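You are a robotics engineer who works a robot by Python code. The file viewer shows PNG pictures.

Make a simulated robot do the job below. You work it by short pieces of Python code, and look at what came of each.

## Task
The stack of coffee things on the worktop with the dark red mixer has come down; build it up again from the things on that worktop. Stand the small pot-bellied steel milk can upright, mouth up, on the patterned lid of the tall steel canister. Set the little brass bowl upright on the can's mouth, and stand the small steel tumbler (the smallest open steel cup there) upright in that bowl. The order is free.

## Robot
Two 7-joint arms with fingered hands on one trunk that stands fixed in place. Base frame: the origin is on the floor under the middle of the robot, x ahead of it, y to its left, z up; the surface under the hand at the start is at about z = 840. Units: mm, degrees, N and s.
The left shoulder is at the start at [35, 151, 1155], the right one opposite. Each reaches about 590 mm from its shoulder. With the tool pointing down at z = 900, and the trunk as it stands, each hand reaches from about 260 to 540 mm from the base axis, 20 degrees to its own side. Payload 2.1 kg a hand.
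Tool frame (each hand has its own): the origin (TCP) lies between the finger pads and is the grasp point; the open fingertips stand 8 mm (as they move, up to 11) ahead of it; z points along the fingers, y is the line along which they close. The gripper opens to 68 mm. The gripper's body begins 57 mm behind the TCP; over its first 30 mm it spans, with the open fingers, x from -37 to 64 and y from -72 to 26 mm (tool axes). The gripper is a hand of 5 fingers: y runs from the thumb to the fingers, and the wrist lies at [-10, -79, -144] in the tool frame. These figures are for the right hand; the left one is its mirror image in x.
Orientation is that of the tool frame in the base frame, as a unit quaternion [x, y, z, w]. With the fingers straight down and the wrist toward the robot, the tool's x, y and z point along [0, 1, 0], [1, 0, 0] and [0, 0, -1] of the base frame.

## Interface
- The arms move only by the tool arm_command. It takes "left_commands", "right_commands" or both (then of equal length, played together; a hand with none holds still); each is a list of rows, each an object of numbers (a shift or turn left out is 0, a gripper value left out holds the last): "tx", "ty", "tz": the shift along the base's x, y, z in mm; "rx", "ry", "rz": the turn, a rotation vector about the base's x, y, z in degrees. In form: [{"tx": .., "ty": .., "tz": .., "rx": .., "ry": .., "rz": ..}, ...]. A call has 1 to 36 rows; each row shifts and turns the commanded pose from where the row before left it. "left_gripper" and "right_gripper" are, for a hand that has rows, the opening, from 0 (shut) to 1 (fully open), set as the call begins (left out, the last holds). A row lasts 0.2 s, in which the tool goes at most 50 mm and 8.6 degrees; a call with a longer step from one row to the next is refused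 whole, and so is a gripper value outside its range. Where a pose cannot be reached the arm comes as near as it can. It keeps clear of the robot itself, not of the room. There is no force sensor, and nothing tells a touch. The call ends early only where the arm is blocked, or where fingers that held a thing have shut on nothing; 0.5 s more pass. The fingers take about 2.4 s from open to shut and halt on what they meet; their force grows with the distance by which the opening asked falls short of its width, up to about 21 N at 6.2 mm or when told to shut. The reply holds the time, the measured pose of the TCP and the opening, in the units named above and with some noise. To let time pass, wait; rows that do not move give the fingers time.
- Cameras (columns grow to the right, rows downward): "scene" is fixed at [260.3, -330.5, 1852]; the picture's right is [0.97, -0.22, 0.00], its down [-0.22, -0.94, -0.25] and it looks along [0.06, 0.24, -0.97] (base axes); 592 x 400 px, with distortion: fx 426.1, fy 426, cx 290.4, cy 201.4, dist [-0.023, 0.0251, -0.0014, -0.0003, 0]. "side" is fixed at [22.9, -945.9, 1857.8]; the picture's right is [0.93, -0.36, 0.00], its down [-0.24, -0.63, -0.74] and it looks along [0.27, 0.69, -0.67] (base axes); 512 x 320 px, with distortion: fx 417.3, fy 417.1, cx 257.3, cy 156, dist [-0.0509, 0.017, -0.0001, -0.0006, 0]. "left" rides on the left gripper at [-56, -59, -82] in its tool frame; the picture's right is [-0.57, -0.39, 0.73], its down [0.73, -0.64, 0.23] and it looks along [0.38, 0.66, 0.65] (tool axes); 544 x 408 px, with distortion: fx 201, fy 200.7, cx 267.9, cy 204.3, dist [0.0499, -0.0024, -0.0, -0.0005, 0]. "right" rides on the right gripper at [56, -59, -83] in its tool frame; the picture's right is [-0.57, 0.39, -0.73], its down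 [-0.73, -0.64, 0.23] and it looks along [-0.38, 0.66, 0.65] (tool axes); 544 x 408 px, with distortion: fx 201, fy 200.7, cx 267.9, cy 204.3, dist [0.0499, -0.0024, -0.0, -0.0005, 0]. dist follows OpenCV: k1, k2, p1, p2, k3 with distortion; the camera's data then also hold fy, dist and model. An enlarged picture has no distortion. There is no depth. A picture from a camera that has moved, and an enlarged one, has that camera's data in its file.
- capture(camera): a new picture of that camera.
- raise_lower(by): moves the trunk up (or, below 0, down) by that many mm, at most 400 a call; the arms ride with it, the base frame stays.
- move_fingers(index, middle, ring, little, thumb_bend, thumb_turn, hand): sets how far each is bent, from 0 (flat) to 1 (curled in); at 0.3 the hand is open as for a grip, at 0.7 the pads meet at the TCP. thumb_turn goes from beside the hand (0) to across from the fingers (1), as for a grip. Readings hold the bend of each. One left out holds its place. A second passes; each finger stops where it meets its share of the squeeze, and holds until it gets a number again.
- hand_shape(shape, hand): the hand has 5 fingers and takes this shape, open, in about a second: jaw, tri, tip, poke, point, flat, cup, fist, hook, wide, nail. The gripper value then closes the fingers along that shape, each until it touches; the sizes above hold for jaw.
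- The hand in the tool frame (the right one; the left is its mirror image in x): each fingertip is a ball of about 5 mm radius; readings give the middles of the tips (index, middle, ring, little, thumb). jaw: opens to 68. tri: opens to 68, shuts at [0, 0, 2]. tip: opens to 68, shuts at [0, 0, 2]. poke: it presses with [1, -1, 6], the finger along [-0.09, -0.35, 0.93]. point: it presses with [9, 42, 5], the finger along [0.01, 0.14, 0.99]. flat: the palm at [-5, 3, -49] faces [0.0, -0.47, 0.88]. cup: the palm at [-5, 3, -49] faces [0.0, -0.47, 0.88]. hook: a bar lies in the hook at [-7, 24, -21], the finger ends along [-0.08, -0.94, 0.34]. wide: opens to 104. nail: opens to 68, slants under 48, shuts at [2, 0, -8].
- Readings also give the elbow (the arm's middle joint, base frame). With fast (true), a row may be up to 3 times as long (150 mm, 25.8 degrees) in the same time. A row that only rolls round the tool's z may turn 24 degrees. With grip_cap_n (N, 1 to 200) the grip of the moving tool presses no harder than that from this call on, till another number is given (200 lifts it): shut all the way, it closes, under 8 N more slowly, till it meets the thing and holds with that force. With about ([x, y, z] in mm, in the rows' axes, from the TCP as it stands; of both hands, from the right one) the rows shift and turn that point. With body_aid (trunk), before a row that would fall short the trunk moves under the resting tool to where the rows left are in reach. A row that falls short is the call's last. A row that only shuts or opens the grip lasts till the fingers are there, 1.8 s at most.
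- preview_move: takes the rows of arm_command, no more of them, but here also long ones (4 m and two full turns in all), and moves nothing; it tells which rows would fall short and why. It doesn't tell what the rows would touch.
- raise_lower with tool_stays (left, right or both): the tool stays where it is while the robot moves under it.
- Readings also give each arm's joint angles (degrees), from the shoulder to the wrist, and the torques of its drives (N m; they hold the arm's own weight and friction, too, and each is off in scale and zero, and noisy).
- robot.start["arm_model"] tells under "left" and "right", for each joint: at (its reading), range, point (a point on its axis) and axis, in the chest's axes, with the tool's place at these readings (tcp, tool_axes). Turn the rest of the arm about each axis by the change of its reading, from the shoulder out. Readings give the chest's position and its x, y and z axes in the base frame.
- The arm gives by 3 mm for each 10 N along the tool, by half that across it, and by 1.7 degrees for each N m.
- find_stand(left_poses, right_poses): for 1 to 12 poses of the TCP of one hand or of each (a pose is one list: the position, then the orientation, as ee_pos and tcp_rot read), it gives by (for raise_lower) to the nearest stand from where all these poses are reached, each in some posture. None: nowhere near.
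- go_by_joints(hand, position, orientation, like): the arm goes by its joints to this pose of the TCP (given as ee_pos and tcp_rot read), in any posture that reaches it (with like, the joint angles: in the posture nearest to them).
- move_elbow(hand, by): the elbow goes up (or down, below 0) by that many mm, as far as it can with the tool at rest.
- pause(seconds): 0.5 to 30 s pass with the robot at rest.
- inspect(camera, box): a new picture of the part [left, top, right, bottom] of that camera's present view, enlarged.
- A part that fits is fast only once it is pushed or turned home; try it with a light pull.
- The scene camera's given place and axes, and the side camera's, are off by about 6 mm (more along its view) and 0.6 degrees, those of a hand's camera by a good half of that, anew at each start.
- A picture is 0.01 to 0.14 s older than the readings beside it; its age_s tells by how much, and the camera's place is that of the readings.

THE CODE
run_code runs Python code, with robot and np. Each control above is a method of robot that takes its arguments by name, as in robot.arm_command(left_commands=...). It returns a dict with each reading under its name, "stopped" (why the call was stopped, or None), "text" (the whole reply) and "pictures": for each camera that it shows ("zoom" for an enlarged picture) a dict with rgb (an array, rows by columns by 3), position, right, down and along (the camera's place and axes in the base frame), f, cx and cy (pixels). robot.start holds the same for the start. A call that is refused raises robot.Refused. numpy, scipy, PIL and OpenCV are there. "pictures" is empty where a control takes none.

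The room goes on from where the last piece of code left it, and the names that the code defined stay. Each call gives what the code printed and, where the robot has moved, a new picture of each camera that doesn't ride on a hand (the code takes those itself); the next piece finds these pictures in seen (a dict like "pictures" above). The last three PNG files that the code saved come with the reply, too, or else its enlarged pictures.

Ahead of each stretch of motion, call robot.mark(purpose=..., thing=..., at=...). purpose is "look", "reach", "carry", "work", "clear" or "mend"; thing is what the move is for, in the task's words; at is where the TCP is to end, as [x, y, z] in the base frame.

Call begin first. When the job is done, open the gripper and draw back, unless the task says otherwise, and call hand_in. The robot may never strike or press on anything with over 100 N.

Request:
begin()

```text
The code runs in /workdir/runs/start0.
time_s: 0.0
left_ee_pos: [385.8, 13.1, 1304.7]
left_tcp_rot: [0.707, 0.707, 0.0, -0.001]
left_grip_width: 67.5
left_shape: jaw
left_bend: [0.3, 0.3, 0.3, 0.3, 0.3, 0.97]
left_fingertips: [[-3.7, 38.5, 2.5], [7.9, 39.1, 2.6], [18.3, 38.6, -0.4], [27.9, 36.7, -11.7], [-0.1, -40.2, 1.1]]
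left_joint angles: [129.7, -6.9, -43.7, 32.3, 47.9, -111.8, 30.3]
left_joint torques: [4.63, 0.84, 0.84, 0.02, -0.09, 0.06, 0.06]
left_elbow: [197.2, 105.7, 1295.4]
right_ee_pos: [283.0, -269.9, 1268.1]
right_tcp_rot: [0.708, 0.707, -0.001, -0.001]
right_grip_width: 67.6
right_shape: jaw
right_bend: [0.3, 0.3, 0.3, 0.3, 0.3, 0.97]
right_fingertips: [[3.5, 38.1, 1.8], [-7.0, 39.2, 3.1], [-17.8, 39.1, 0.0], [-28.0, 37.5, -12.6], [0.2, -38.7, 0.7]]
right_joint angles: [11.1, 126.3, 30.0, 91.1, 120.9, -84.9, 18.2]
right_joint torques: [1.78, 3.73, 1.69, -1.06, -0.07, 0.19, 0.03]
right_elbow: [37.7, -318.5, 1295.7]
trunk travel left (down, up): [-395.0, 509.0]
chest position: [19.1, -3.0, 1156.2]
chest axes: [[0.9977, -0.0003, -0.0684], [0.0004, 1.0, 0.0018], [0.0684, -0.0018, 0.9977]]
at 0 s; pictures: scene, side
```

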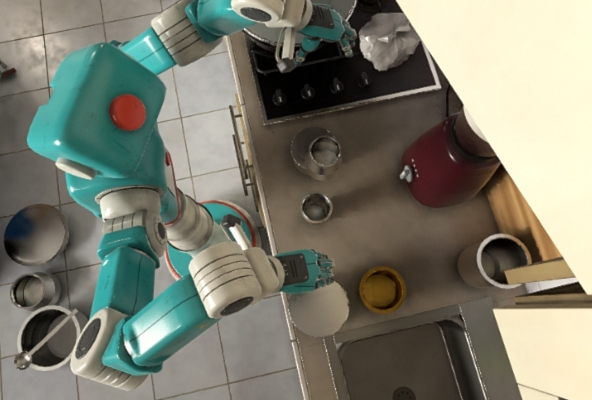

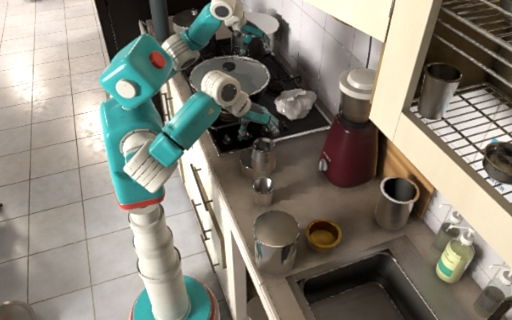

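```python
from PIL import Image
import cv2, json
print(robot.start.keys())
print(robot.start["arm_model"])
def save(p,n): Image.fromarray(p['rgb']).save(n)
r=robot.inspect(camera="scene",box=[260,100,440,350]); z1=r['pictures']['zoom']; save(z1,'z1.png')
r=robot.inspect(camera="side",box=[220,120,370,290]); z2=r['pictures']['zoom']; save(z2,'z2.png')
r=robot.capture(camera="right"); z3=r['pictures']['right']; save(z3,'z3.png')
print({k:v for k,v in z1.items() if k!='rgb'}, z1['rgb'].shape)
print({k:v for k,v in z2.items() if k!='rgb'}, z2['rgb'].shape)
print({k:v for k,v in z3.items() if k!='rgb'}, z3['rgb'].shape)
```

```text
dict_keys(['stopped', 'text', 'time_s', 'left_ee_pos', 'left_tcp_rot', 'left_grip_width', 'left_shape', 'left_bend', 'left_fingertips', 'left_joint angles', 'left_joint torques', 'left_elbow', 'right_ee_pos', 'right_tcp_rot', 'right_grip_width', 'right_shape', 'right_bend', 'right_fingertips', 'right_joint angles', 'right_joint torques', 'right_elbow', 'trunk travel left (down, up)', 'chest position', 'chest axes', 'pictures', 'arm_model'])
{'left': {'at': [129.67, -6.93, -43.65, 32.32, 47.85, -111.76, 30.3], 'range': [[-66.0, 170.0], [-23.0, 147.0], [-147.0, 147.0], [2.0, 144.0], [-164.0, 164.0], [-115.0, 115.0], [-172.0, 172.0]], 'point': [[16.0, 93.8, -0.1], [16.0, 152.9, -0.2], [65.9, 145.1, 41.5], [169.0, 109.5, 151.6], [214.0, 92.4, 201.5], [263.6, 28.4, 312.1], [299.7, 28.3, 270.6]], 'axis': [[-0.0001, -1.0, 0.0018], [-0.641, 0.0015, 0.7676], [-0.7619, 0.1195, -0.6365], [0.3754, -0.7193, -0.5845], [-0.3617, 0.4669, -0.807], [-0.3808, -0.8641, -0.3292], [-0.6563, 0.0017, 0.7545]], 'slides': [False, False, False, False, False, False, False], 'tcp': [352.7, 18.2, 174.2], 'tool_axes': [[0.0002, 1.0, -0.0021], [0.9975, 0.0, 0.07], [0.07, -0.0021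, -0.9975]]}, 'right': {'at': [11.07, 126.33, 30.02, 91.07, 120.91, -84.85, 18.22], 'range': [[-66.0, 170.0], [-23.0, 147.0], [-147.0, 147.0], [2.0, 144.0], [-164.0, 164.0], [-115.0, 115.0], [-172.0, 172.0]], 'point': [[16.0, -89.6, 0.2], [16.0, -148.8, 0.3], [8.4, -201.5, 38.5], [10.2, -316.9, 141.8], [57.5, -317.1, 192.5], [163.4, -274.2, 268.3], [199.5, -274.4, 226.9]], 'axis': [[-0.0001, -1.0, 0.0018], [-0.9807, -0.0002, -0.1953], [-0.1158, -0.8046, 0.5824], [-0.6269, 0.5141, 0.5855], [0.7725, 0.3123, 0.5529], [0.2351, -0.9495, 0.2079], [0.6568, -0.0025, -0.754]], 'slides': [False, False, False, False, False, False, False], 'tcp': [252.6, -264.8, 130.4], 'tool_axes': [[0.0007, 1.0, -0.0027], [0.9975, -0.0005, 0.0708], [0.0708, -0.0027, -0.9975]]}}
{'position': array([ 260.3, -330.5, 1852. ]), 'right': array([ 0.9744, -0.2249,  0.    ]), 'down': array([-0.2179, -0.944 , -0.2479]), 'along': array([ 0.0558,  0.2416, -0.9688]), 'f': 676.9, 'cx': 200.6, 'cy': 161.3, 'age_s': 0.078} (399, 592, 3)
{'position': array([  22.9, -945.9, 1857.8]), 'right': array([ 0.9335, -0.3585,  0.    ]), 'down': array([-0.2412, -0.6281, -0.7398]), 'along': array([ 0.2652,  0.6906, -0.6728]), 'f': 779.1, 'cx': 184.8, 'cy': 67.4, 'age_s': 0.112} (320, 512, 3)
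{'position': array([ 225.6, -213.9, 1349.8]), 'right': array([ 0.3873, -0.568 ,  0.7263]), 'down': array([-0.6418, -0.7316, -0.2299]), 'along': array([ 0.6619, -0.377 , -0.6479]), 'f': 201.0, 'cx': 267.9, 'cy': 204.3, 'fy': 200.7, 'dist': array([ 0.0499, -0.0024, -0.    , -0.0005,  0.    ]), 'model': 'radial', 'age_s': 0.028} (408, 544, 3)
at 0 s; pictures: z1.png, z2.png, z3.png
```

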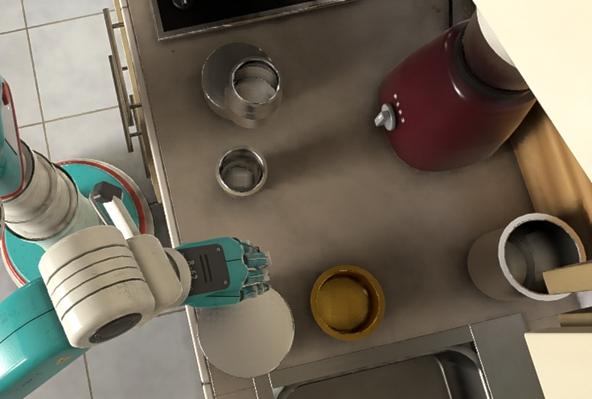

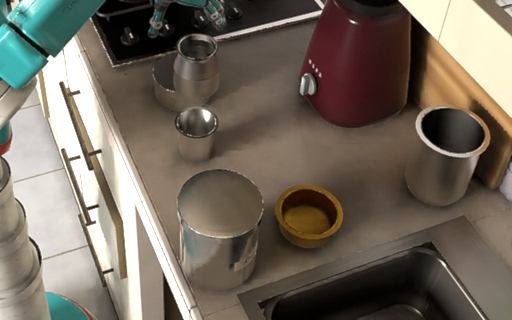

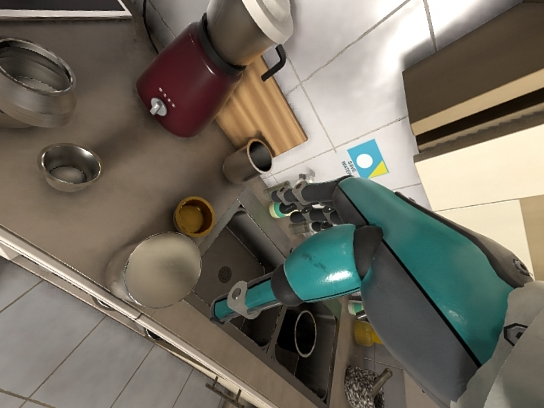

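```python
def zoom(cam,box,n=None):
    r=robot.inspect(camera=cam,box=box); p=r['pictures']['zoom']
    if n: save(p,n)
    return p
def big(p,n,k=2):
    im=Image.fromarray(p['rgb']); im.resize((im.width*k,im.height*k),Image.BICUBIC).save(n)
sc_can=zoom("scene",[245,120,401,226]); big(sc_can,'a.png')
sd_can=zoom("side",[198,130,326,210]); big(sd_can,'b.png')
rt_can=zoom("right",[0,25,230,200]); big(rt_can,'c.png')
```

```text
at 0 s; pictures: a.png, b.png, c.png
```

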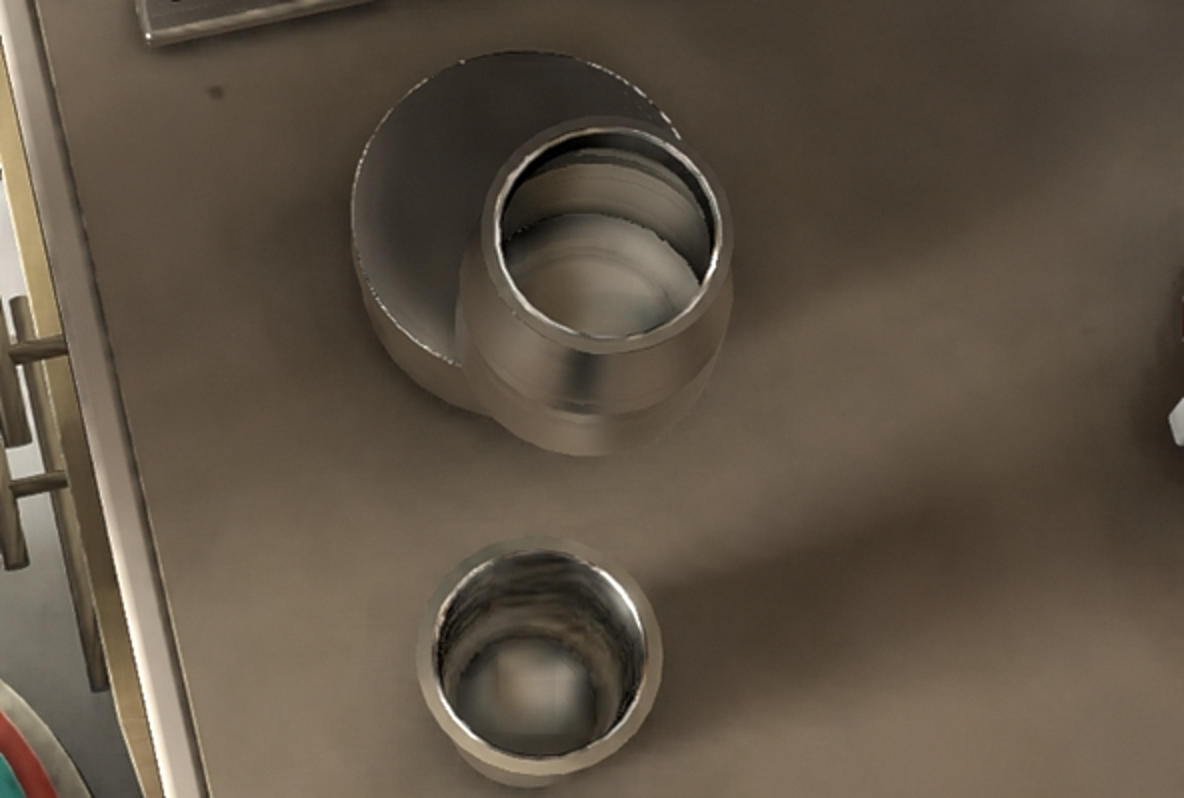

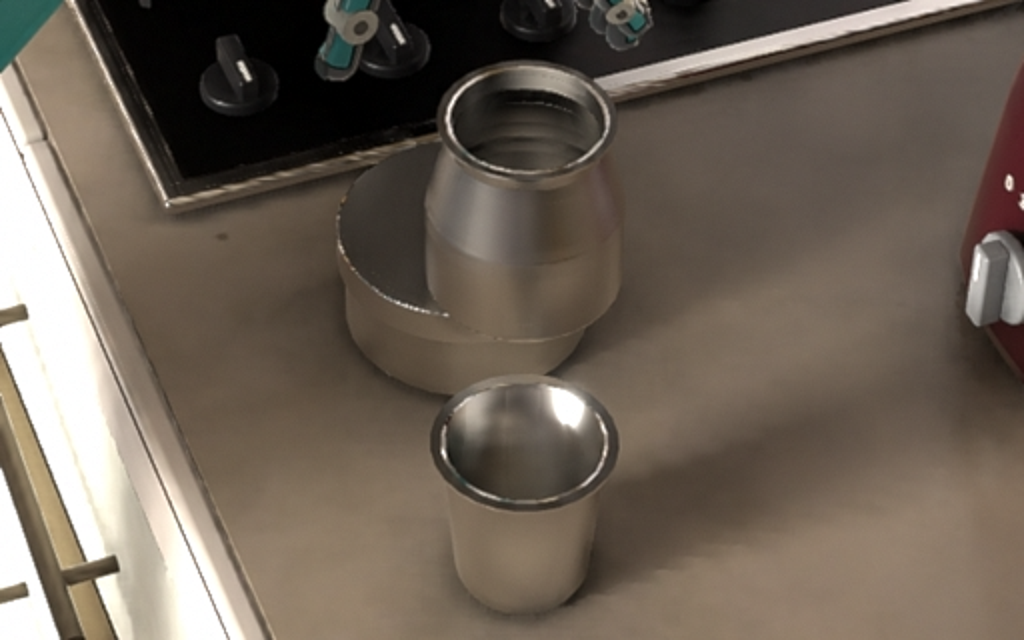

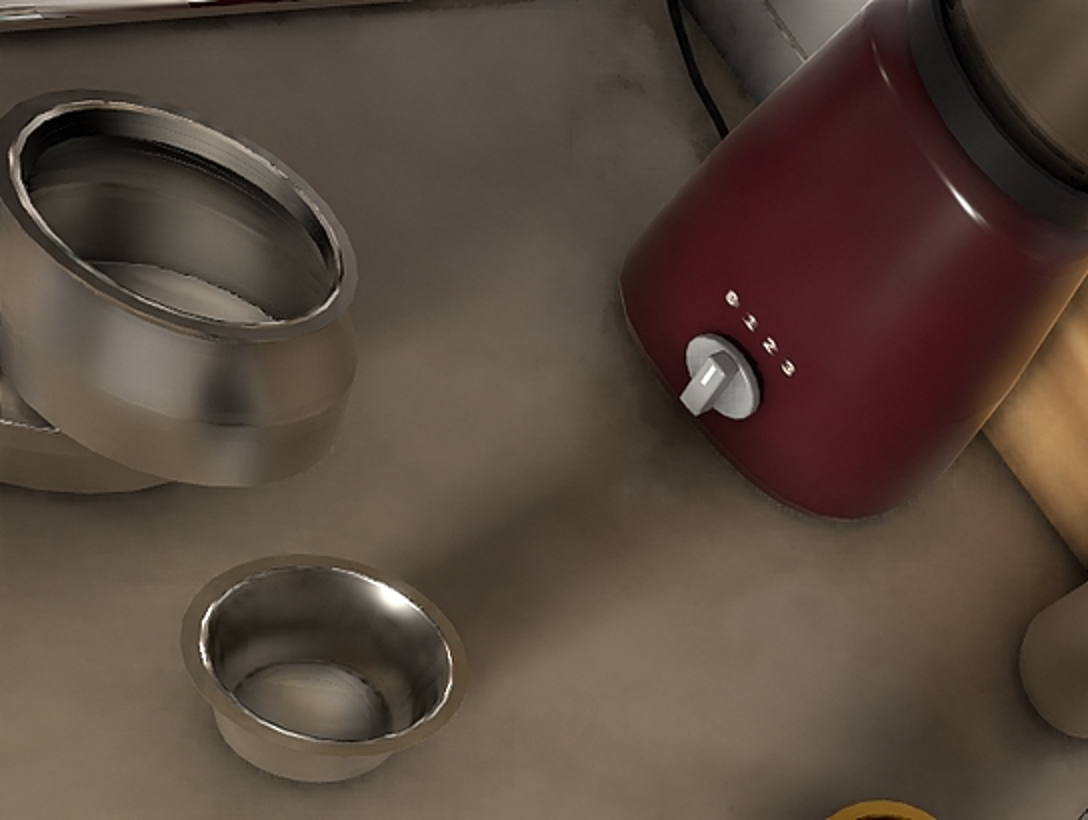

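```python
sc_b=zoom("scene",[270,245,426,351]); big(sc_b,'a.png')
sd_b=zoom("side",[228,200,356,280]); big(sd_b,'b.png')
rt_b=zoom("right",[80,185,260,320]); big(rt_b,'c.png')
```

```text
at 0 s; pictures: a.png, b.png, c.png
```

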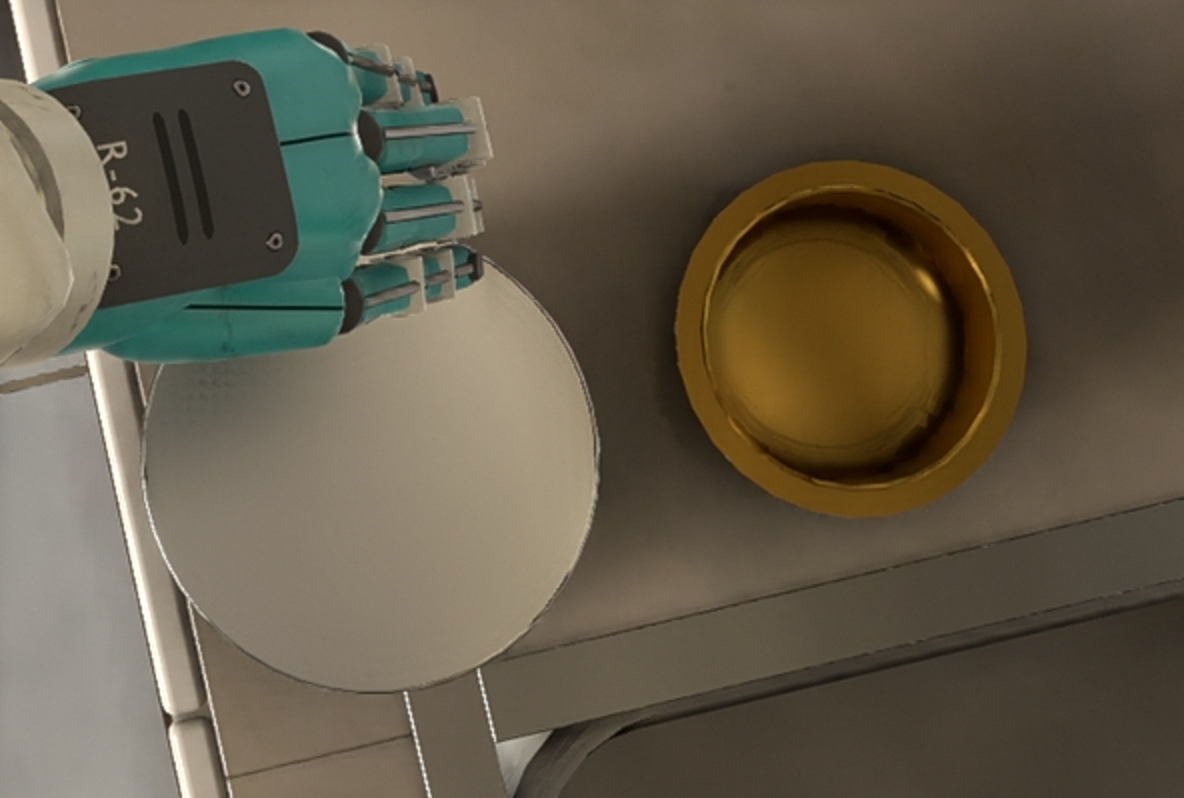

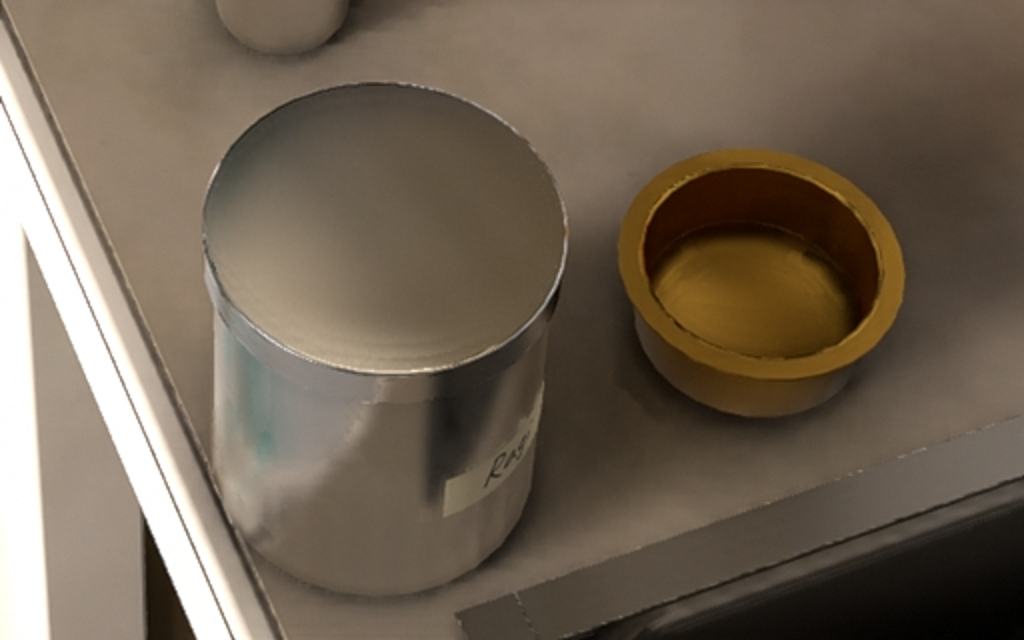

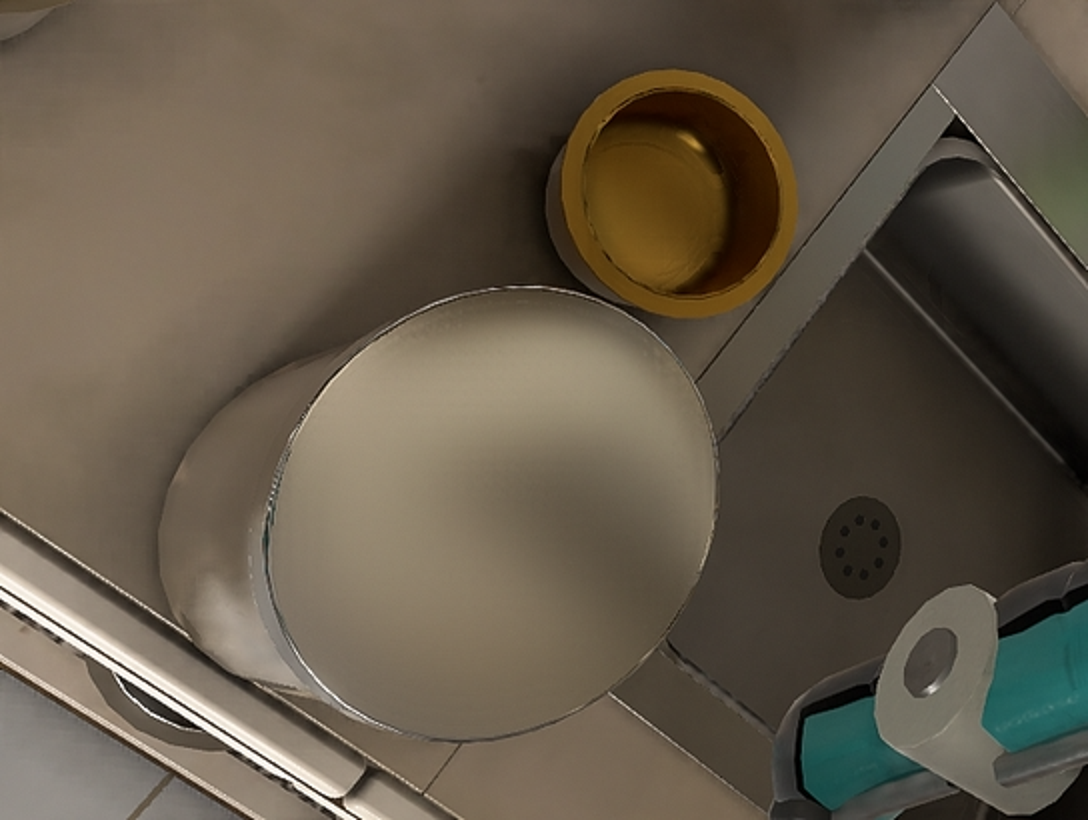

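```python
from scipy.optimize import least_squares
from scipy.spatial.transform import Rotation as Rot
def proj(p,X):
    X=np.atleast_2d(X)-p['position']
    x=X@p['right']/(X@p['along']); y=X@p['down']/(X@p['along'])
    if 'dist' in p:
        k1,k2,p1,p2,k3=p['dist']; r2=x*x+y*y; s=1+k1*r2+k2*r2**2+k3*r2**3
        x,y=x*s+2*p1*x*y+p2*(r2+2*x*x), y*s+p1*(r2+2*y*y)+2*p2*x*y
    return np.c_[p['f']*x+p['cx'], p.get('fy',p['f'])*y+p['cy']]
def ray(p,uv):
    uv=np.atleast_2d(np.array(uv,float))
    if 'dist' in p:
        K=np.array([[p['f'],0,p['cx']],[0,p.get('fy',p['f']),p['cy']],[0,0,1]])
        n=cv2.undistortPoints(uv.reshape(-1,1,2),K,np.array(p['dist'])).reshape(-1,2)
    else: n=np.c_[(uv[:,0]-p['cx'])/p['f'],(uv[:,1]-p['cy'])/p['f']]
    d=n[:,:1]*p['right']+n[:,1:]*p['down']+p['along']
    return d/np.linalg.norm(d,axis=1,keepdims=True)
def onz(p,uv,z):
    d=ray(p,uv); return p['position']+d*((z-p['position'][2])/d[:,2:])
def circ(c,n=360):
    t=np.linspace(0,2*np.pi,n); return np.c_[c[0]+c[3]*np.cos(t),c[1]+c[3]*np.sin(t),np.full(n,c[2])]
def un2(pts,k=2): return (np.array(pts,float)+0.5)/k-0.5
def fit(obs,z0=900,show=True):
    P=onz(obs[0][0],obs[0][1],z0); c0=[*P.mean(0),40]
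    def res(c): return np.concatenate([np.linalg.norm(onz(p,u,c[2])[:,:2]-c[:2],axis=1)-c[3] for p,u in obs])
    s=least_squares(res,c0)
    if show:
        print(np.round(s.x,1),'rms',np.round(np.sqrt(np.mean(s.fun**2)),2))
        for p,u in obs:
            P=onz(p,u,s.x[2]); q=least_squares(lambda c:np.linalg.norm(P[:,:2]-c[:2],axis=1)-c[2],[*s.x[:2],s.x[3]]); print('    ',np.round(q.x,1),np.round(np.sqrt(np.mean(q.fun**2)),2))
    return s.x
O={}
O['can']=[(sc_can,un2([(482,232),(607,116),(733,236),(607,352)])),(sd_can,un2([(437,120),(527,60),(617,120),(527,182)])),(rt_can,un2([(75,90),(357,275),(265,338),(240,130),(100,292)]))]
O['tum']=[(sc_can,un2([(417,655),(540,536),(662,655),(540,776)])),(sd_can,un2([(431,441),(525,375),(619,441),(525,510)])),(rt_can,un2([(181,640),(305,554),(467,672),(345,756)]))]
O['lid']=[(sc_b,un2([(141,470),(385,693),(601,465),(487,260),(190,605),(535,625),(160,368)])),(sd_b,un2([(202,228),(385,82),(568,230),(390,374)])),(rt_b,un2([(525,285),(720,480),(460,742),(266,550)]))]
O['bowl']=[(sc_b,un2([(675,338),(848,160),(1027,342),(855,517)])),(sd_b,un2([(618,255),(750,149),(905,272),(772,379)])),(rt_b,un2([(561,185),(672,69),(798,200),(690,317)]))]
O['tin']=[(sc_can,un2([(351,210),(520,51),(678,135),(455,363),(400,100),(385,305)])),(sd_can,un2([(337,225),(440,143),(445,315),(385,298),(365,175)]))]
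C={}
for k,o in O.items(): print(k); C[k]=fit(o)
r=robot.capture(camera="left"); lf0=r['pictures']['left']; big(lf0,'a.png')
```

```text
can
[404.  -23.1 998.4  35.8] rms 2.57
     [406.6 -25.9  35.6] 0.02
     [399.6 -22.9  36.2] 0.66
     [405.4 -21.6  35.3] 0.52
tum
[ 364.8 -120.9  924.4   36.4] rms 2.81
     [ 366.8 -124.8   36.7] 0.14
     [ 361.1 -120.    36.2] 0.17
     [ 367.  -118.1   35.9] 0.14
lid
[ 316.7 -330.4  983.6   60.8] rms 3.17
     [ 316.7 -334.9   60.6] 0.4
     [ 313.2 -328.    60.4] 0.12
     [ 319.5 -325.5   59.8] 0.02
bowl
[ 468.6 -328.1  889.3   51.8] rms 3.49
     [ 470. -334.   52.] 0.13
     [ 465.1 -326.4   51.6] 0.09
     [ 470.9 -324.1   51.2] 0.04
tin
[397.2  22.2 903.4  55.9] rms 2.68
     [399.7  20.6  55.1] 0.28
     [391.7  24.1  54.7] 0.21
at 0 s; pictures: a.png
```

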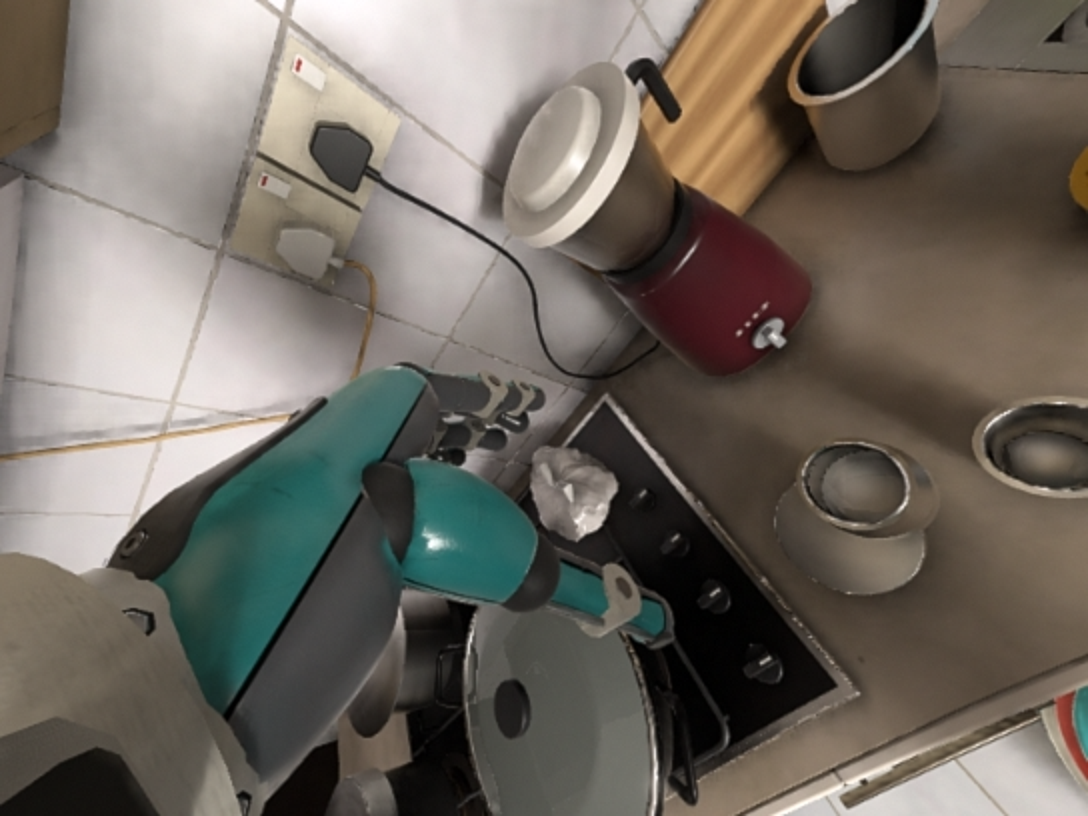

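```python
lf_can=zoom("left",[364,180,544,315]); big(lf_can,'a.png')
sd_w=zoom("side",[100,0,420,200]); big(sd_w,'b.png')
sc_w=zoom("scene",[200,0,592,265]); big(sc_w,'c.png')
```

```text
at 0 s; pictures: a.png, b.png, c.png
```

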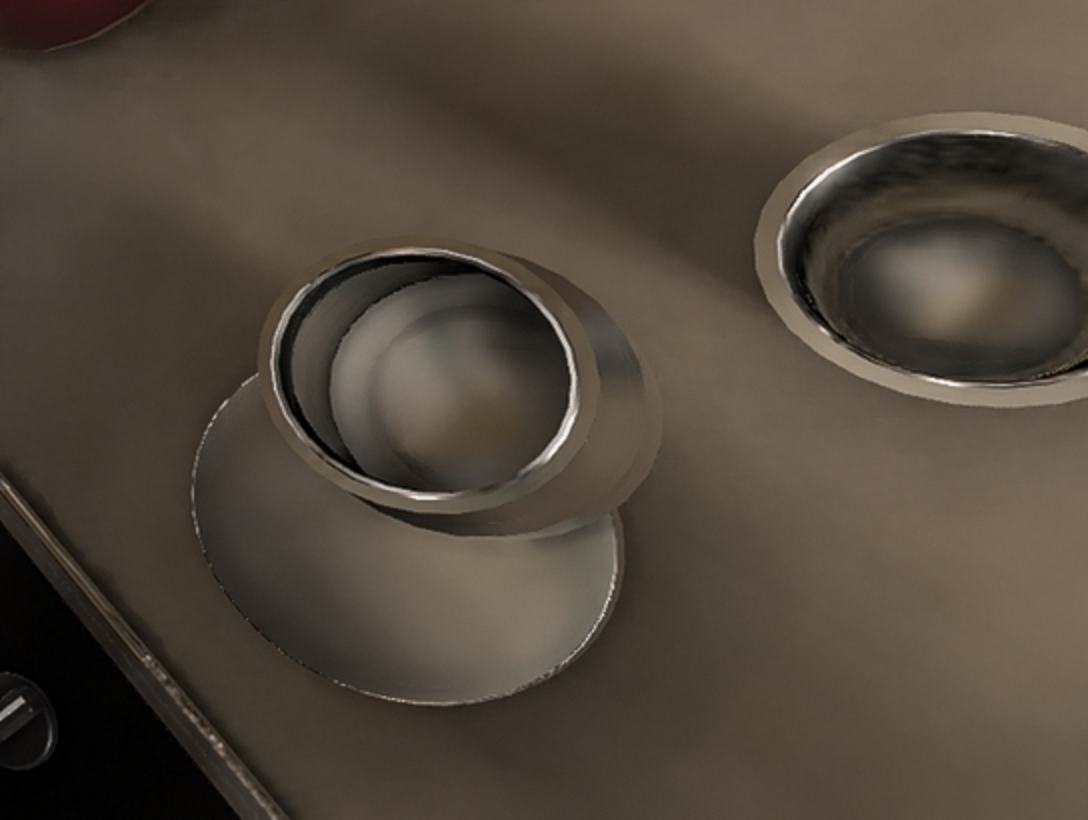

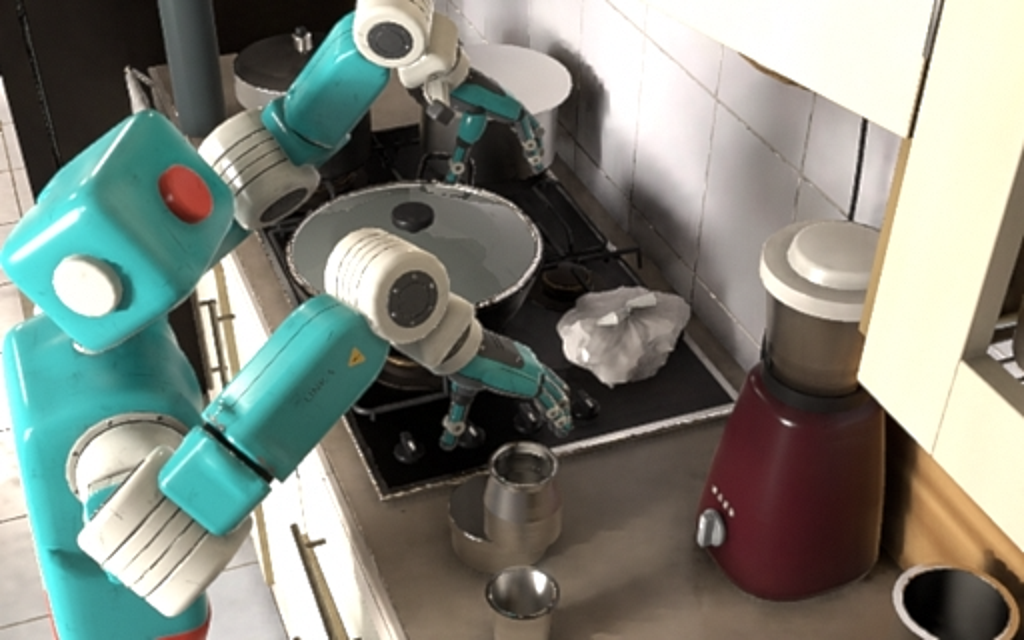

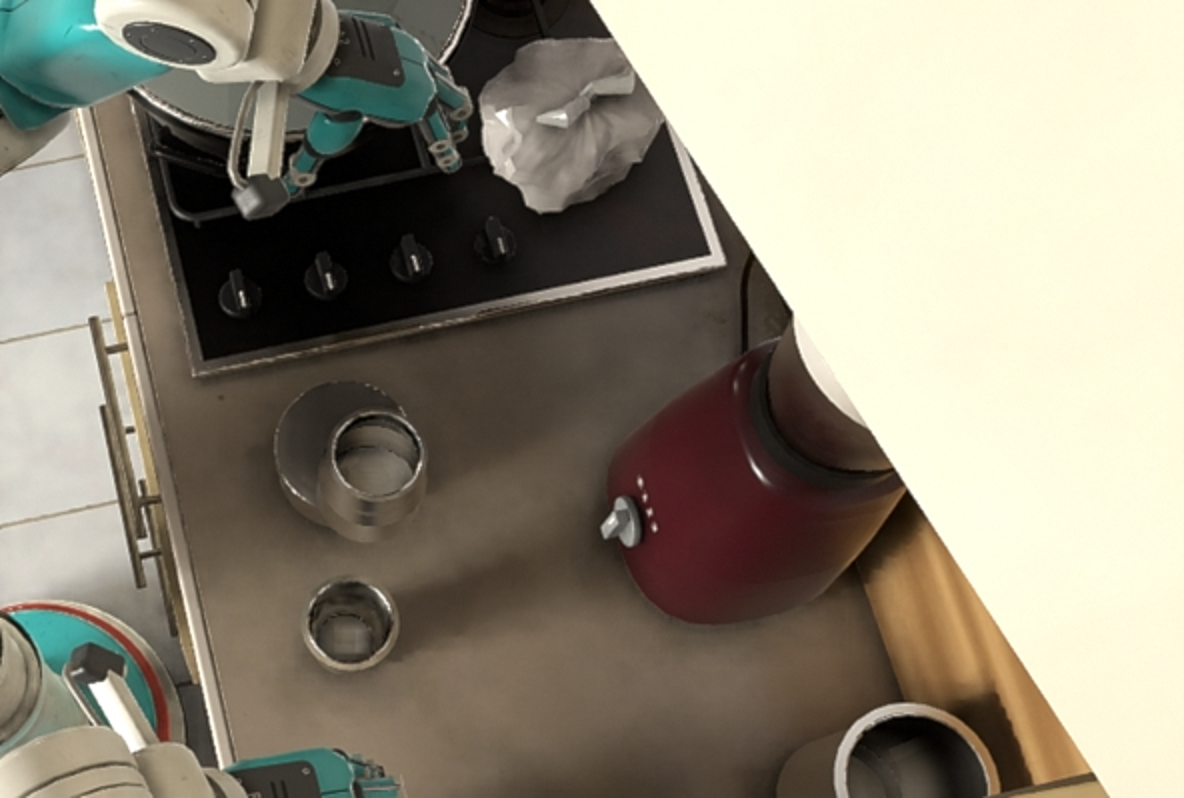

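```python
sd_h=zoom("side",[208,85,304,145]); big(sd_h,'a.png')
sd_hl=zoom("side",[200,5,296,65]); big(sd_hl,'b.png')
sc_hl=zoom("scene",[255,0,375,81]); big(sc_hl,'c.png')
S=robot.start
def T(r,h='right'): return np.array(r[h+'_ee_pos']),Rot.from_quat(r[h+'_tcp_rot'])
for h,ps in (('right',[sd_h,sc_b]),('left',[sd_hl,sc_hl])):
    p,R=T(S,h); tips=p+R.apply(S[h+'_fingertips'])
    for q in ps: print(h,np.round(proj(q,tips)*2+0.5))
```

```text
right [[689. 471.]
 [713. 504.]
 [733. 522.]
 [747. 506.]
 [354. 558.]]
right [[403.  62.]
 [422. 117.]
 [437. 174.]
 [449. 225.]
 [ -1. 173.]]
left [[734. 500.]
 [720. 480.]
 [703. 452.]
 [684. 397.]
 [444. 542.]]
left [[908. 505.]
 [892. 438.]
 [873. 367.]
 [854. 267.]
 [389. 583.]]
at 0 s; pictures: a.png, b.png, c.png
```

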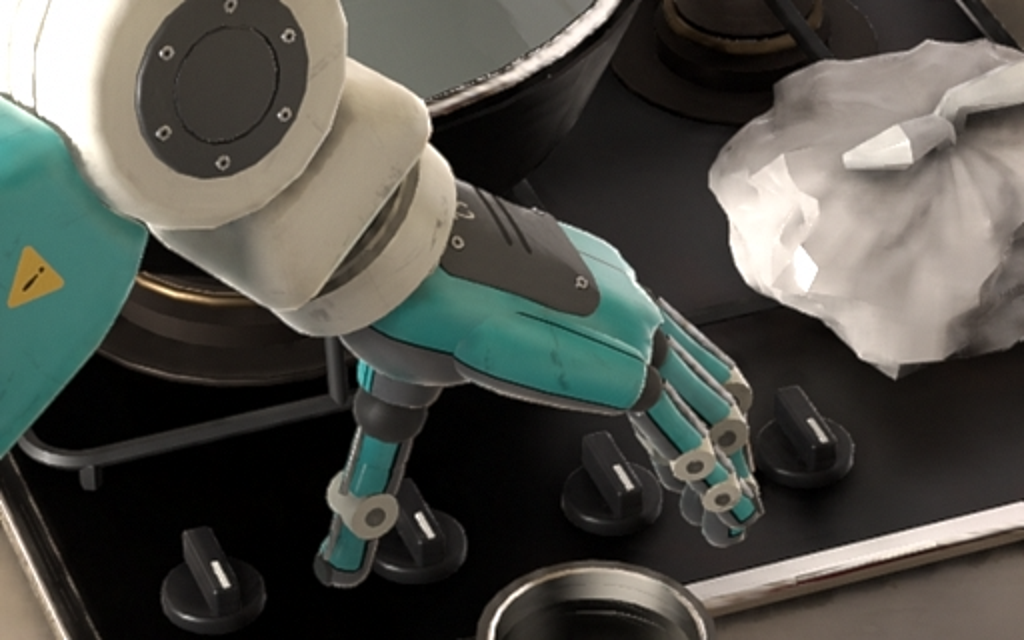

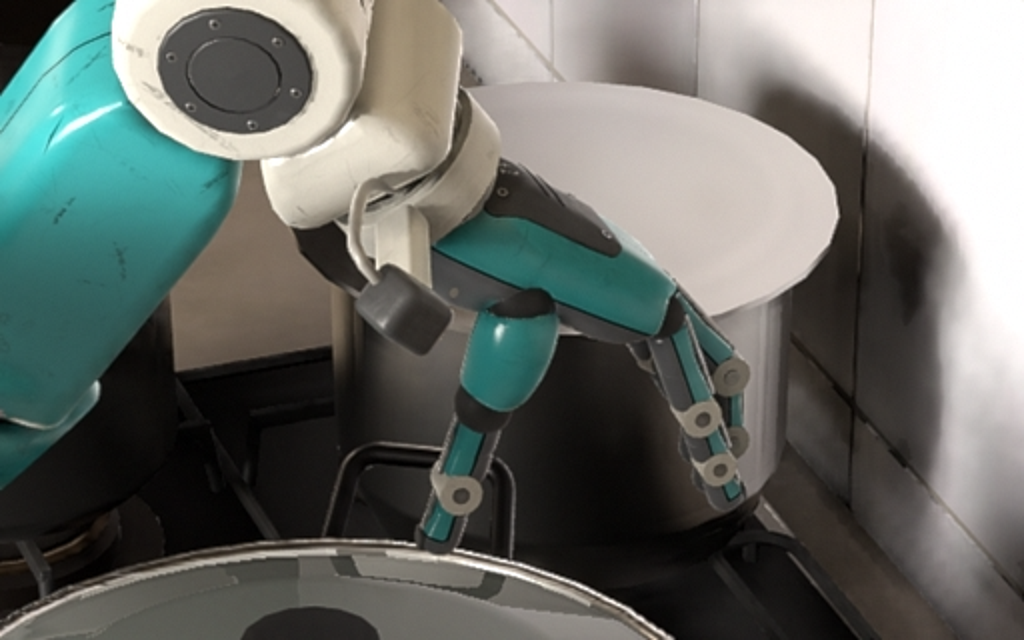

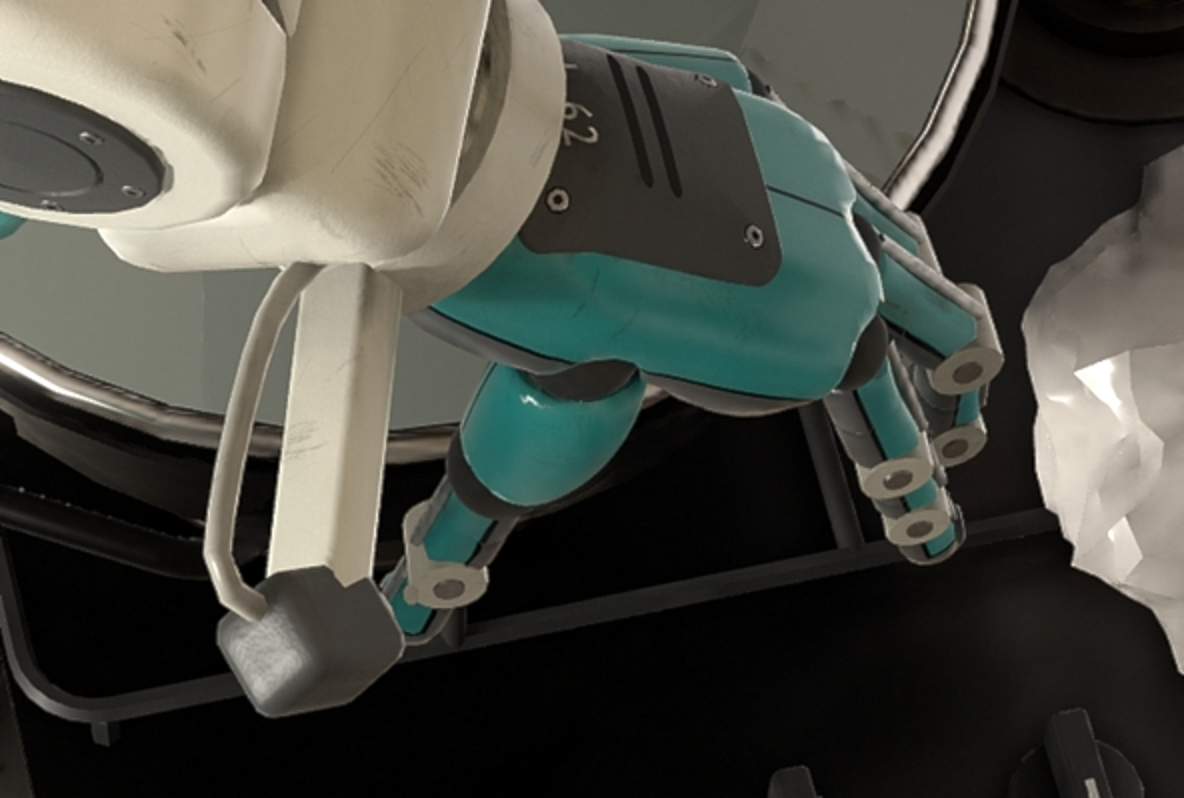

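```python
O['can'].append((lf_can,un2([(259,358),(415,236),(599,390),(445,514),(300,455),(550,482)])))
O['tum'].append((lf_can,un2([(755,250),(975,112),(1000,407),(820,355),(830,148)])))
O['tin'].append((lf_can,un2([(191,490),(445,706),(622,550),(255,374),(270,643),(570,660)])))
for p,c in ((sc_can,'scene'),(sc_b,'scene'),(sc_hl,'scene'),(sc_w,'scene'),(sd_can,'side'),(sd_b,'side'),(sd_h,'side'),(sd_hl,'side'),(sd_w,'side'),(rt_can,'right'),(rt_b,'right'),(z3,'right'),(lf_can,'left'),(lf0,'left')): p['cam']=c
def corr(p,d):
    A=np.c_[p['right'],p['down'],p['along']]; A2=A@Rot.from_rotvec(np.radians(d[3:])).as_matrix()
    q=dict(p); q['position']=p['position']+A@d[:3]; q['right'],q['down'],q['along']=A2.T; return q
def tips(r,h='right'):
    p,R=T(r,h); return p+R.apply(r[h+'_fingertips'])
tr,tl=tips(S),tips(S,'left')
KN=[(sd_h,un2([(342,563)]),tr[4]),(sd_h,un2([(722,527)]),tr[2]),(sd_hl,un2([(437,531)]),tl[4]),(sd_hl,un2([(726,491)]),tl[0]),(sc_hl,un2([(930,532)]),tl[0]),(sc_hl,un2([(412,610)]),tl[4])]
PT={'spot':[(sc_can,un2([(215,92)])),(sd_can,un2([(222,236)])),(lf0,un2([(860,659)]))],
    'hob':[(sc_can,un2([(148,43)])),(sd_can,un2([(168,209)])),(lf0,un2([(859,695)]))]}
cams=['scene','side','right','left']
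def bundle():
    ck=list(O); pk=list(PT)
    x0=np.concatenate([np.zeros(24)]+[C[k] for k in ck]+[onz(*PT[k][0],840)[0] for k in pk])
    def perp(q,u,X):
        d=ray(q,u)[0]; v=X-q['position']; return v-d*(v@d)
    def res(x):
        D={c:x[6*i:6*i+6] for i,c in enumerate(cams)}; out=[]
        for c in cams:
            s=np.array([3.5,3.5,6,.35,.35,.35])*(1 if c in cams[:2] else .55); out.append(D[c]/s)
        for i,k in enumerate(ck):
            c=x[24+4*i:28+4*i]
            for p,u in O[k]: out.append((np.linalg.norm(onz(corr(p,D[p['cam']]),u,c[2])[:,:2]-c[:2],axis=1)-c[3])/0.5)
        for i,k in enumerate(pk):
            X=x[24+4*len(ck)+3*i:][:3]
            for p,u in PT[k]: out.append(perp(corr(p,D[p['cam']]),u,X)/0.8)
        for p,u,X in KN: out.append(perp(corr(p,D[p['cam']]),u,X)/0.9)
        return np.concatenate(out)
    s=least_squares(res,x0); sd=np.sqrt(np.diag(np.linalg.inv(s.jac.T@s.jac))); x=s.x
    D={c:x[6*i:6*i+6] for i,c in enumerate(cams)}
    for c in cams: print(c,np.round(D[c],2))
    for i,k in enumerate(ck): C[k]=x[24+4*i:28+4*i]; print(k,np.round(C[k],1),np.round(sd[24+4*i:28+4*i],1))
    for i,k in enumerate(pk): print(k,np.round(x[24+4*len(ck)+3*i:][:3],1))
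    print('rms',np.sqrt(np.mean(s.fun**2)))
    return D
D=bundle()
def cc(p): return corr(p,D[p['cam']])
```

```text
scene [-0.25 -6.25  9.74  0.02 -0.11 -0.3 ]
side [-0.91 -2.65  5.84 -0.14  0.2  -0.13]
right [-1.6   0.4  -2.09 -0.02 -0.02 -0.12]
left [-3.96  0.68 -5.15 -0.23 -0.1   0.09]
can [406.2 -16.2 990.2  35.9] [1.  1.3 2.  0.2]
tum [ 366.8 -115.3  917.2   36.6] [1.1 1.3 2.2 0.2]
lid [ 317.7 -325.7  980.2   60.3] [1.1 1.2 1.9 0.2]
bowl [ 470.2 -323.9  885.4   51.7] [1.4 1.4 2.5 0.2]
tin [399.   30.  894.9  55.4] [1.2 1.6 2.6 0.3]
spot [314.8 114.3 843.7]
hob [295.8 136.  847.6]
rms 0.7550808242362815
at 0 s; pictures: none, as the robot has not moved
```

```python
def ov(p,circles,n,k=2,pts=None,crop=None):
    im=cv2.resize(p['rgb'],None,fx=k,fy=k,interpolation=cv2.INTER_CUBIC).copy(); q=cc(p)
    im=(255*(im/255.)**0.8).astype(np.uint8)
    cols=[(255,0,0),(0,255,0),(0,128,255),(255,0,255),(0,255,255),(255,255,0)]
    for i,c in enumerate(circles):
        X=circ(c,90) if np.ndim(c)==1 else c
        for u in (proj(q,X)+.5)*k-.5:
            if np.all(np.abs(u)<1e4): cv2.circle(im,(int(round(u[0])),int(round(u[1]))),1,cols[i%6],-1)
    if pts is not None:
        for u in (proj(q,pts)+.5)*k-.5: cv2.drawMarker(im,(int(round(u[0])),int(round(u[1]))),(255,0,0),cv2.MARKER_CROSS,12,1)
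    if crop: im=im[crop[1]:crop[3],crop[0]:crop[2]]
    Image.fromarray(im).save(n)
def at(k,z,r): return [C[k][0],C[k][1],z,r]
ov(sd_can,[C['can'],at('can',980,33),at('can',944,40),at('can',905,40),at('tum',900,31),at('tum',846,27)],'a.png',3,crop=[400,50,1100,950])
ov(sd_b,[C['bowl'],at('bowl',850,42),at('lid',844,58),C['lid'],at('bowl',844,33)],'b.png',3,crop=[250,80,1450,950])
ov(rt_can,[C['can'],at('can',980,33),at('can',944,40),at('can',905,40),at('tum',900,31),at('tum',846,27)],'c.png',3,crop=[0,100,800,1224])
```

```text
at 0 s; pictures: a.png, b.png, c.png
```

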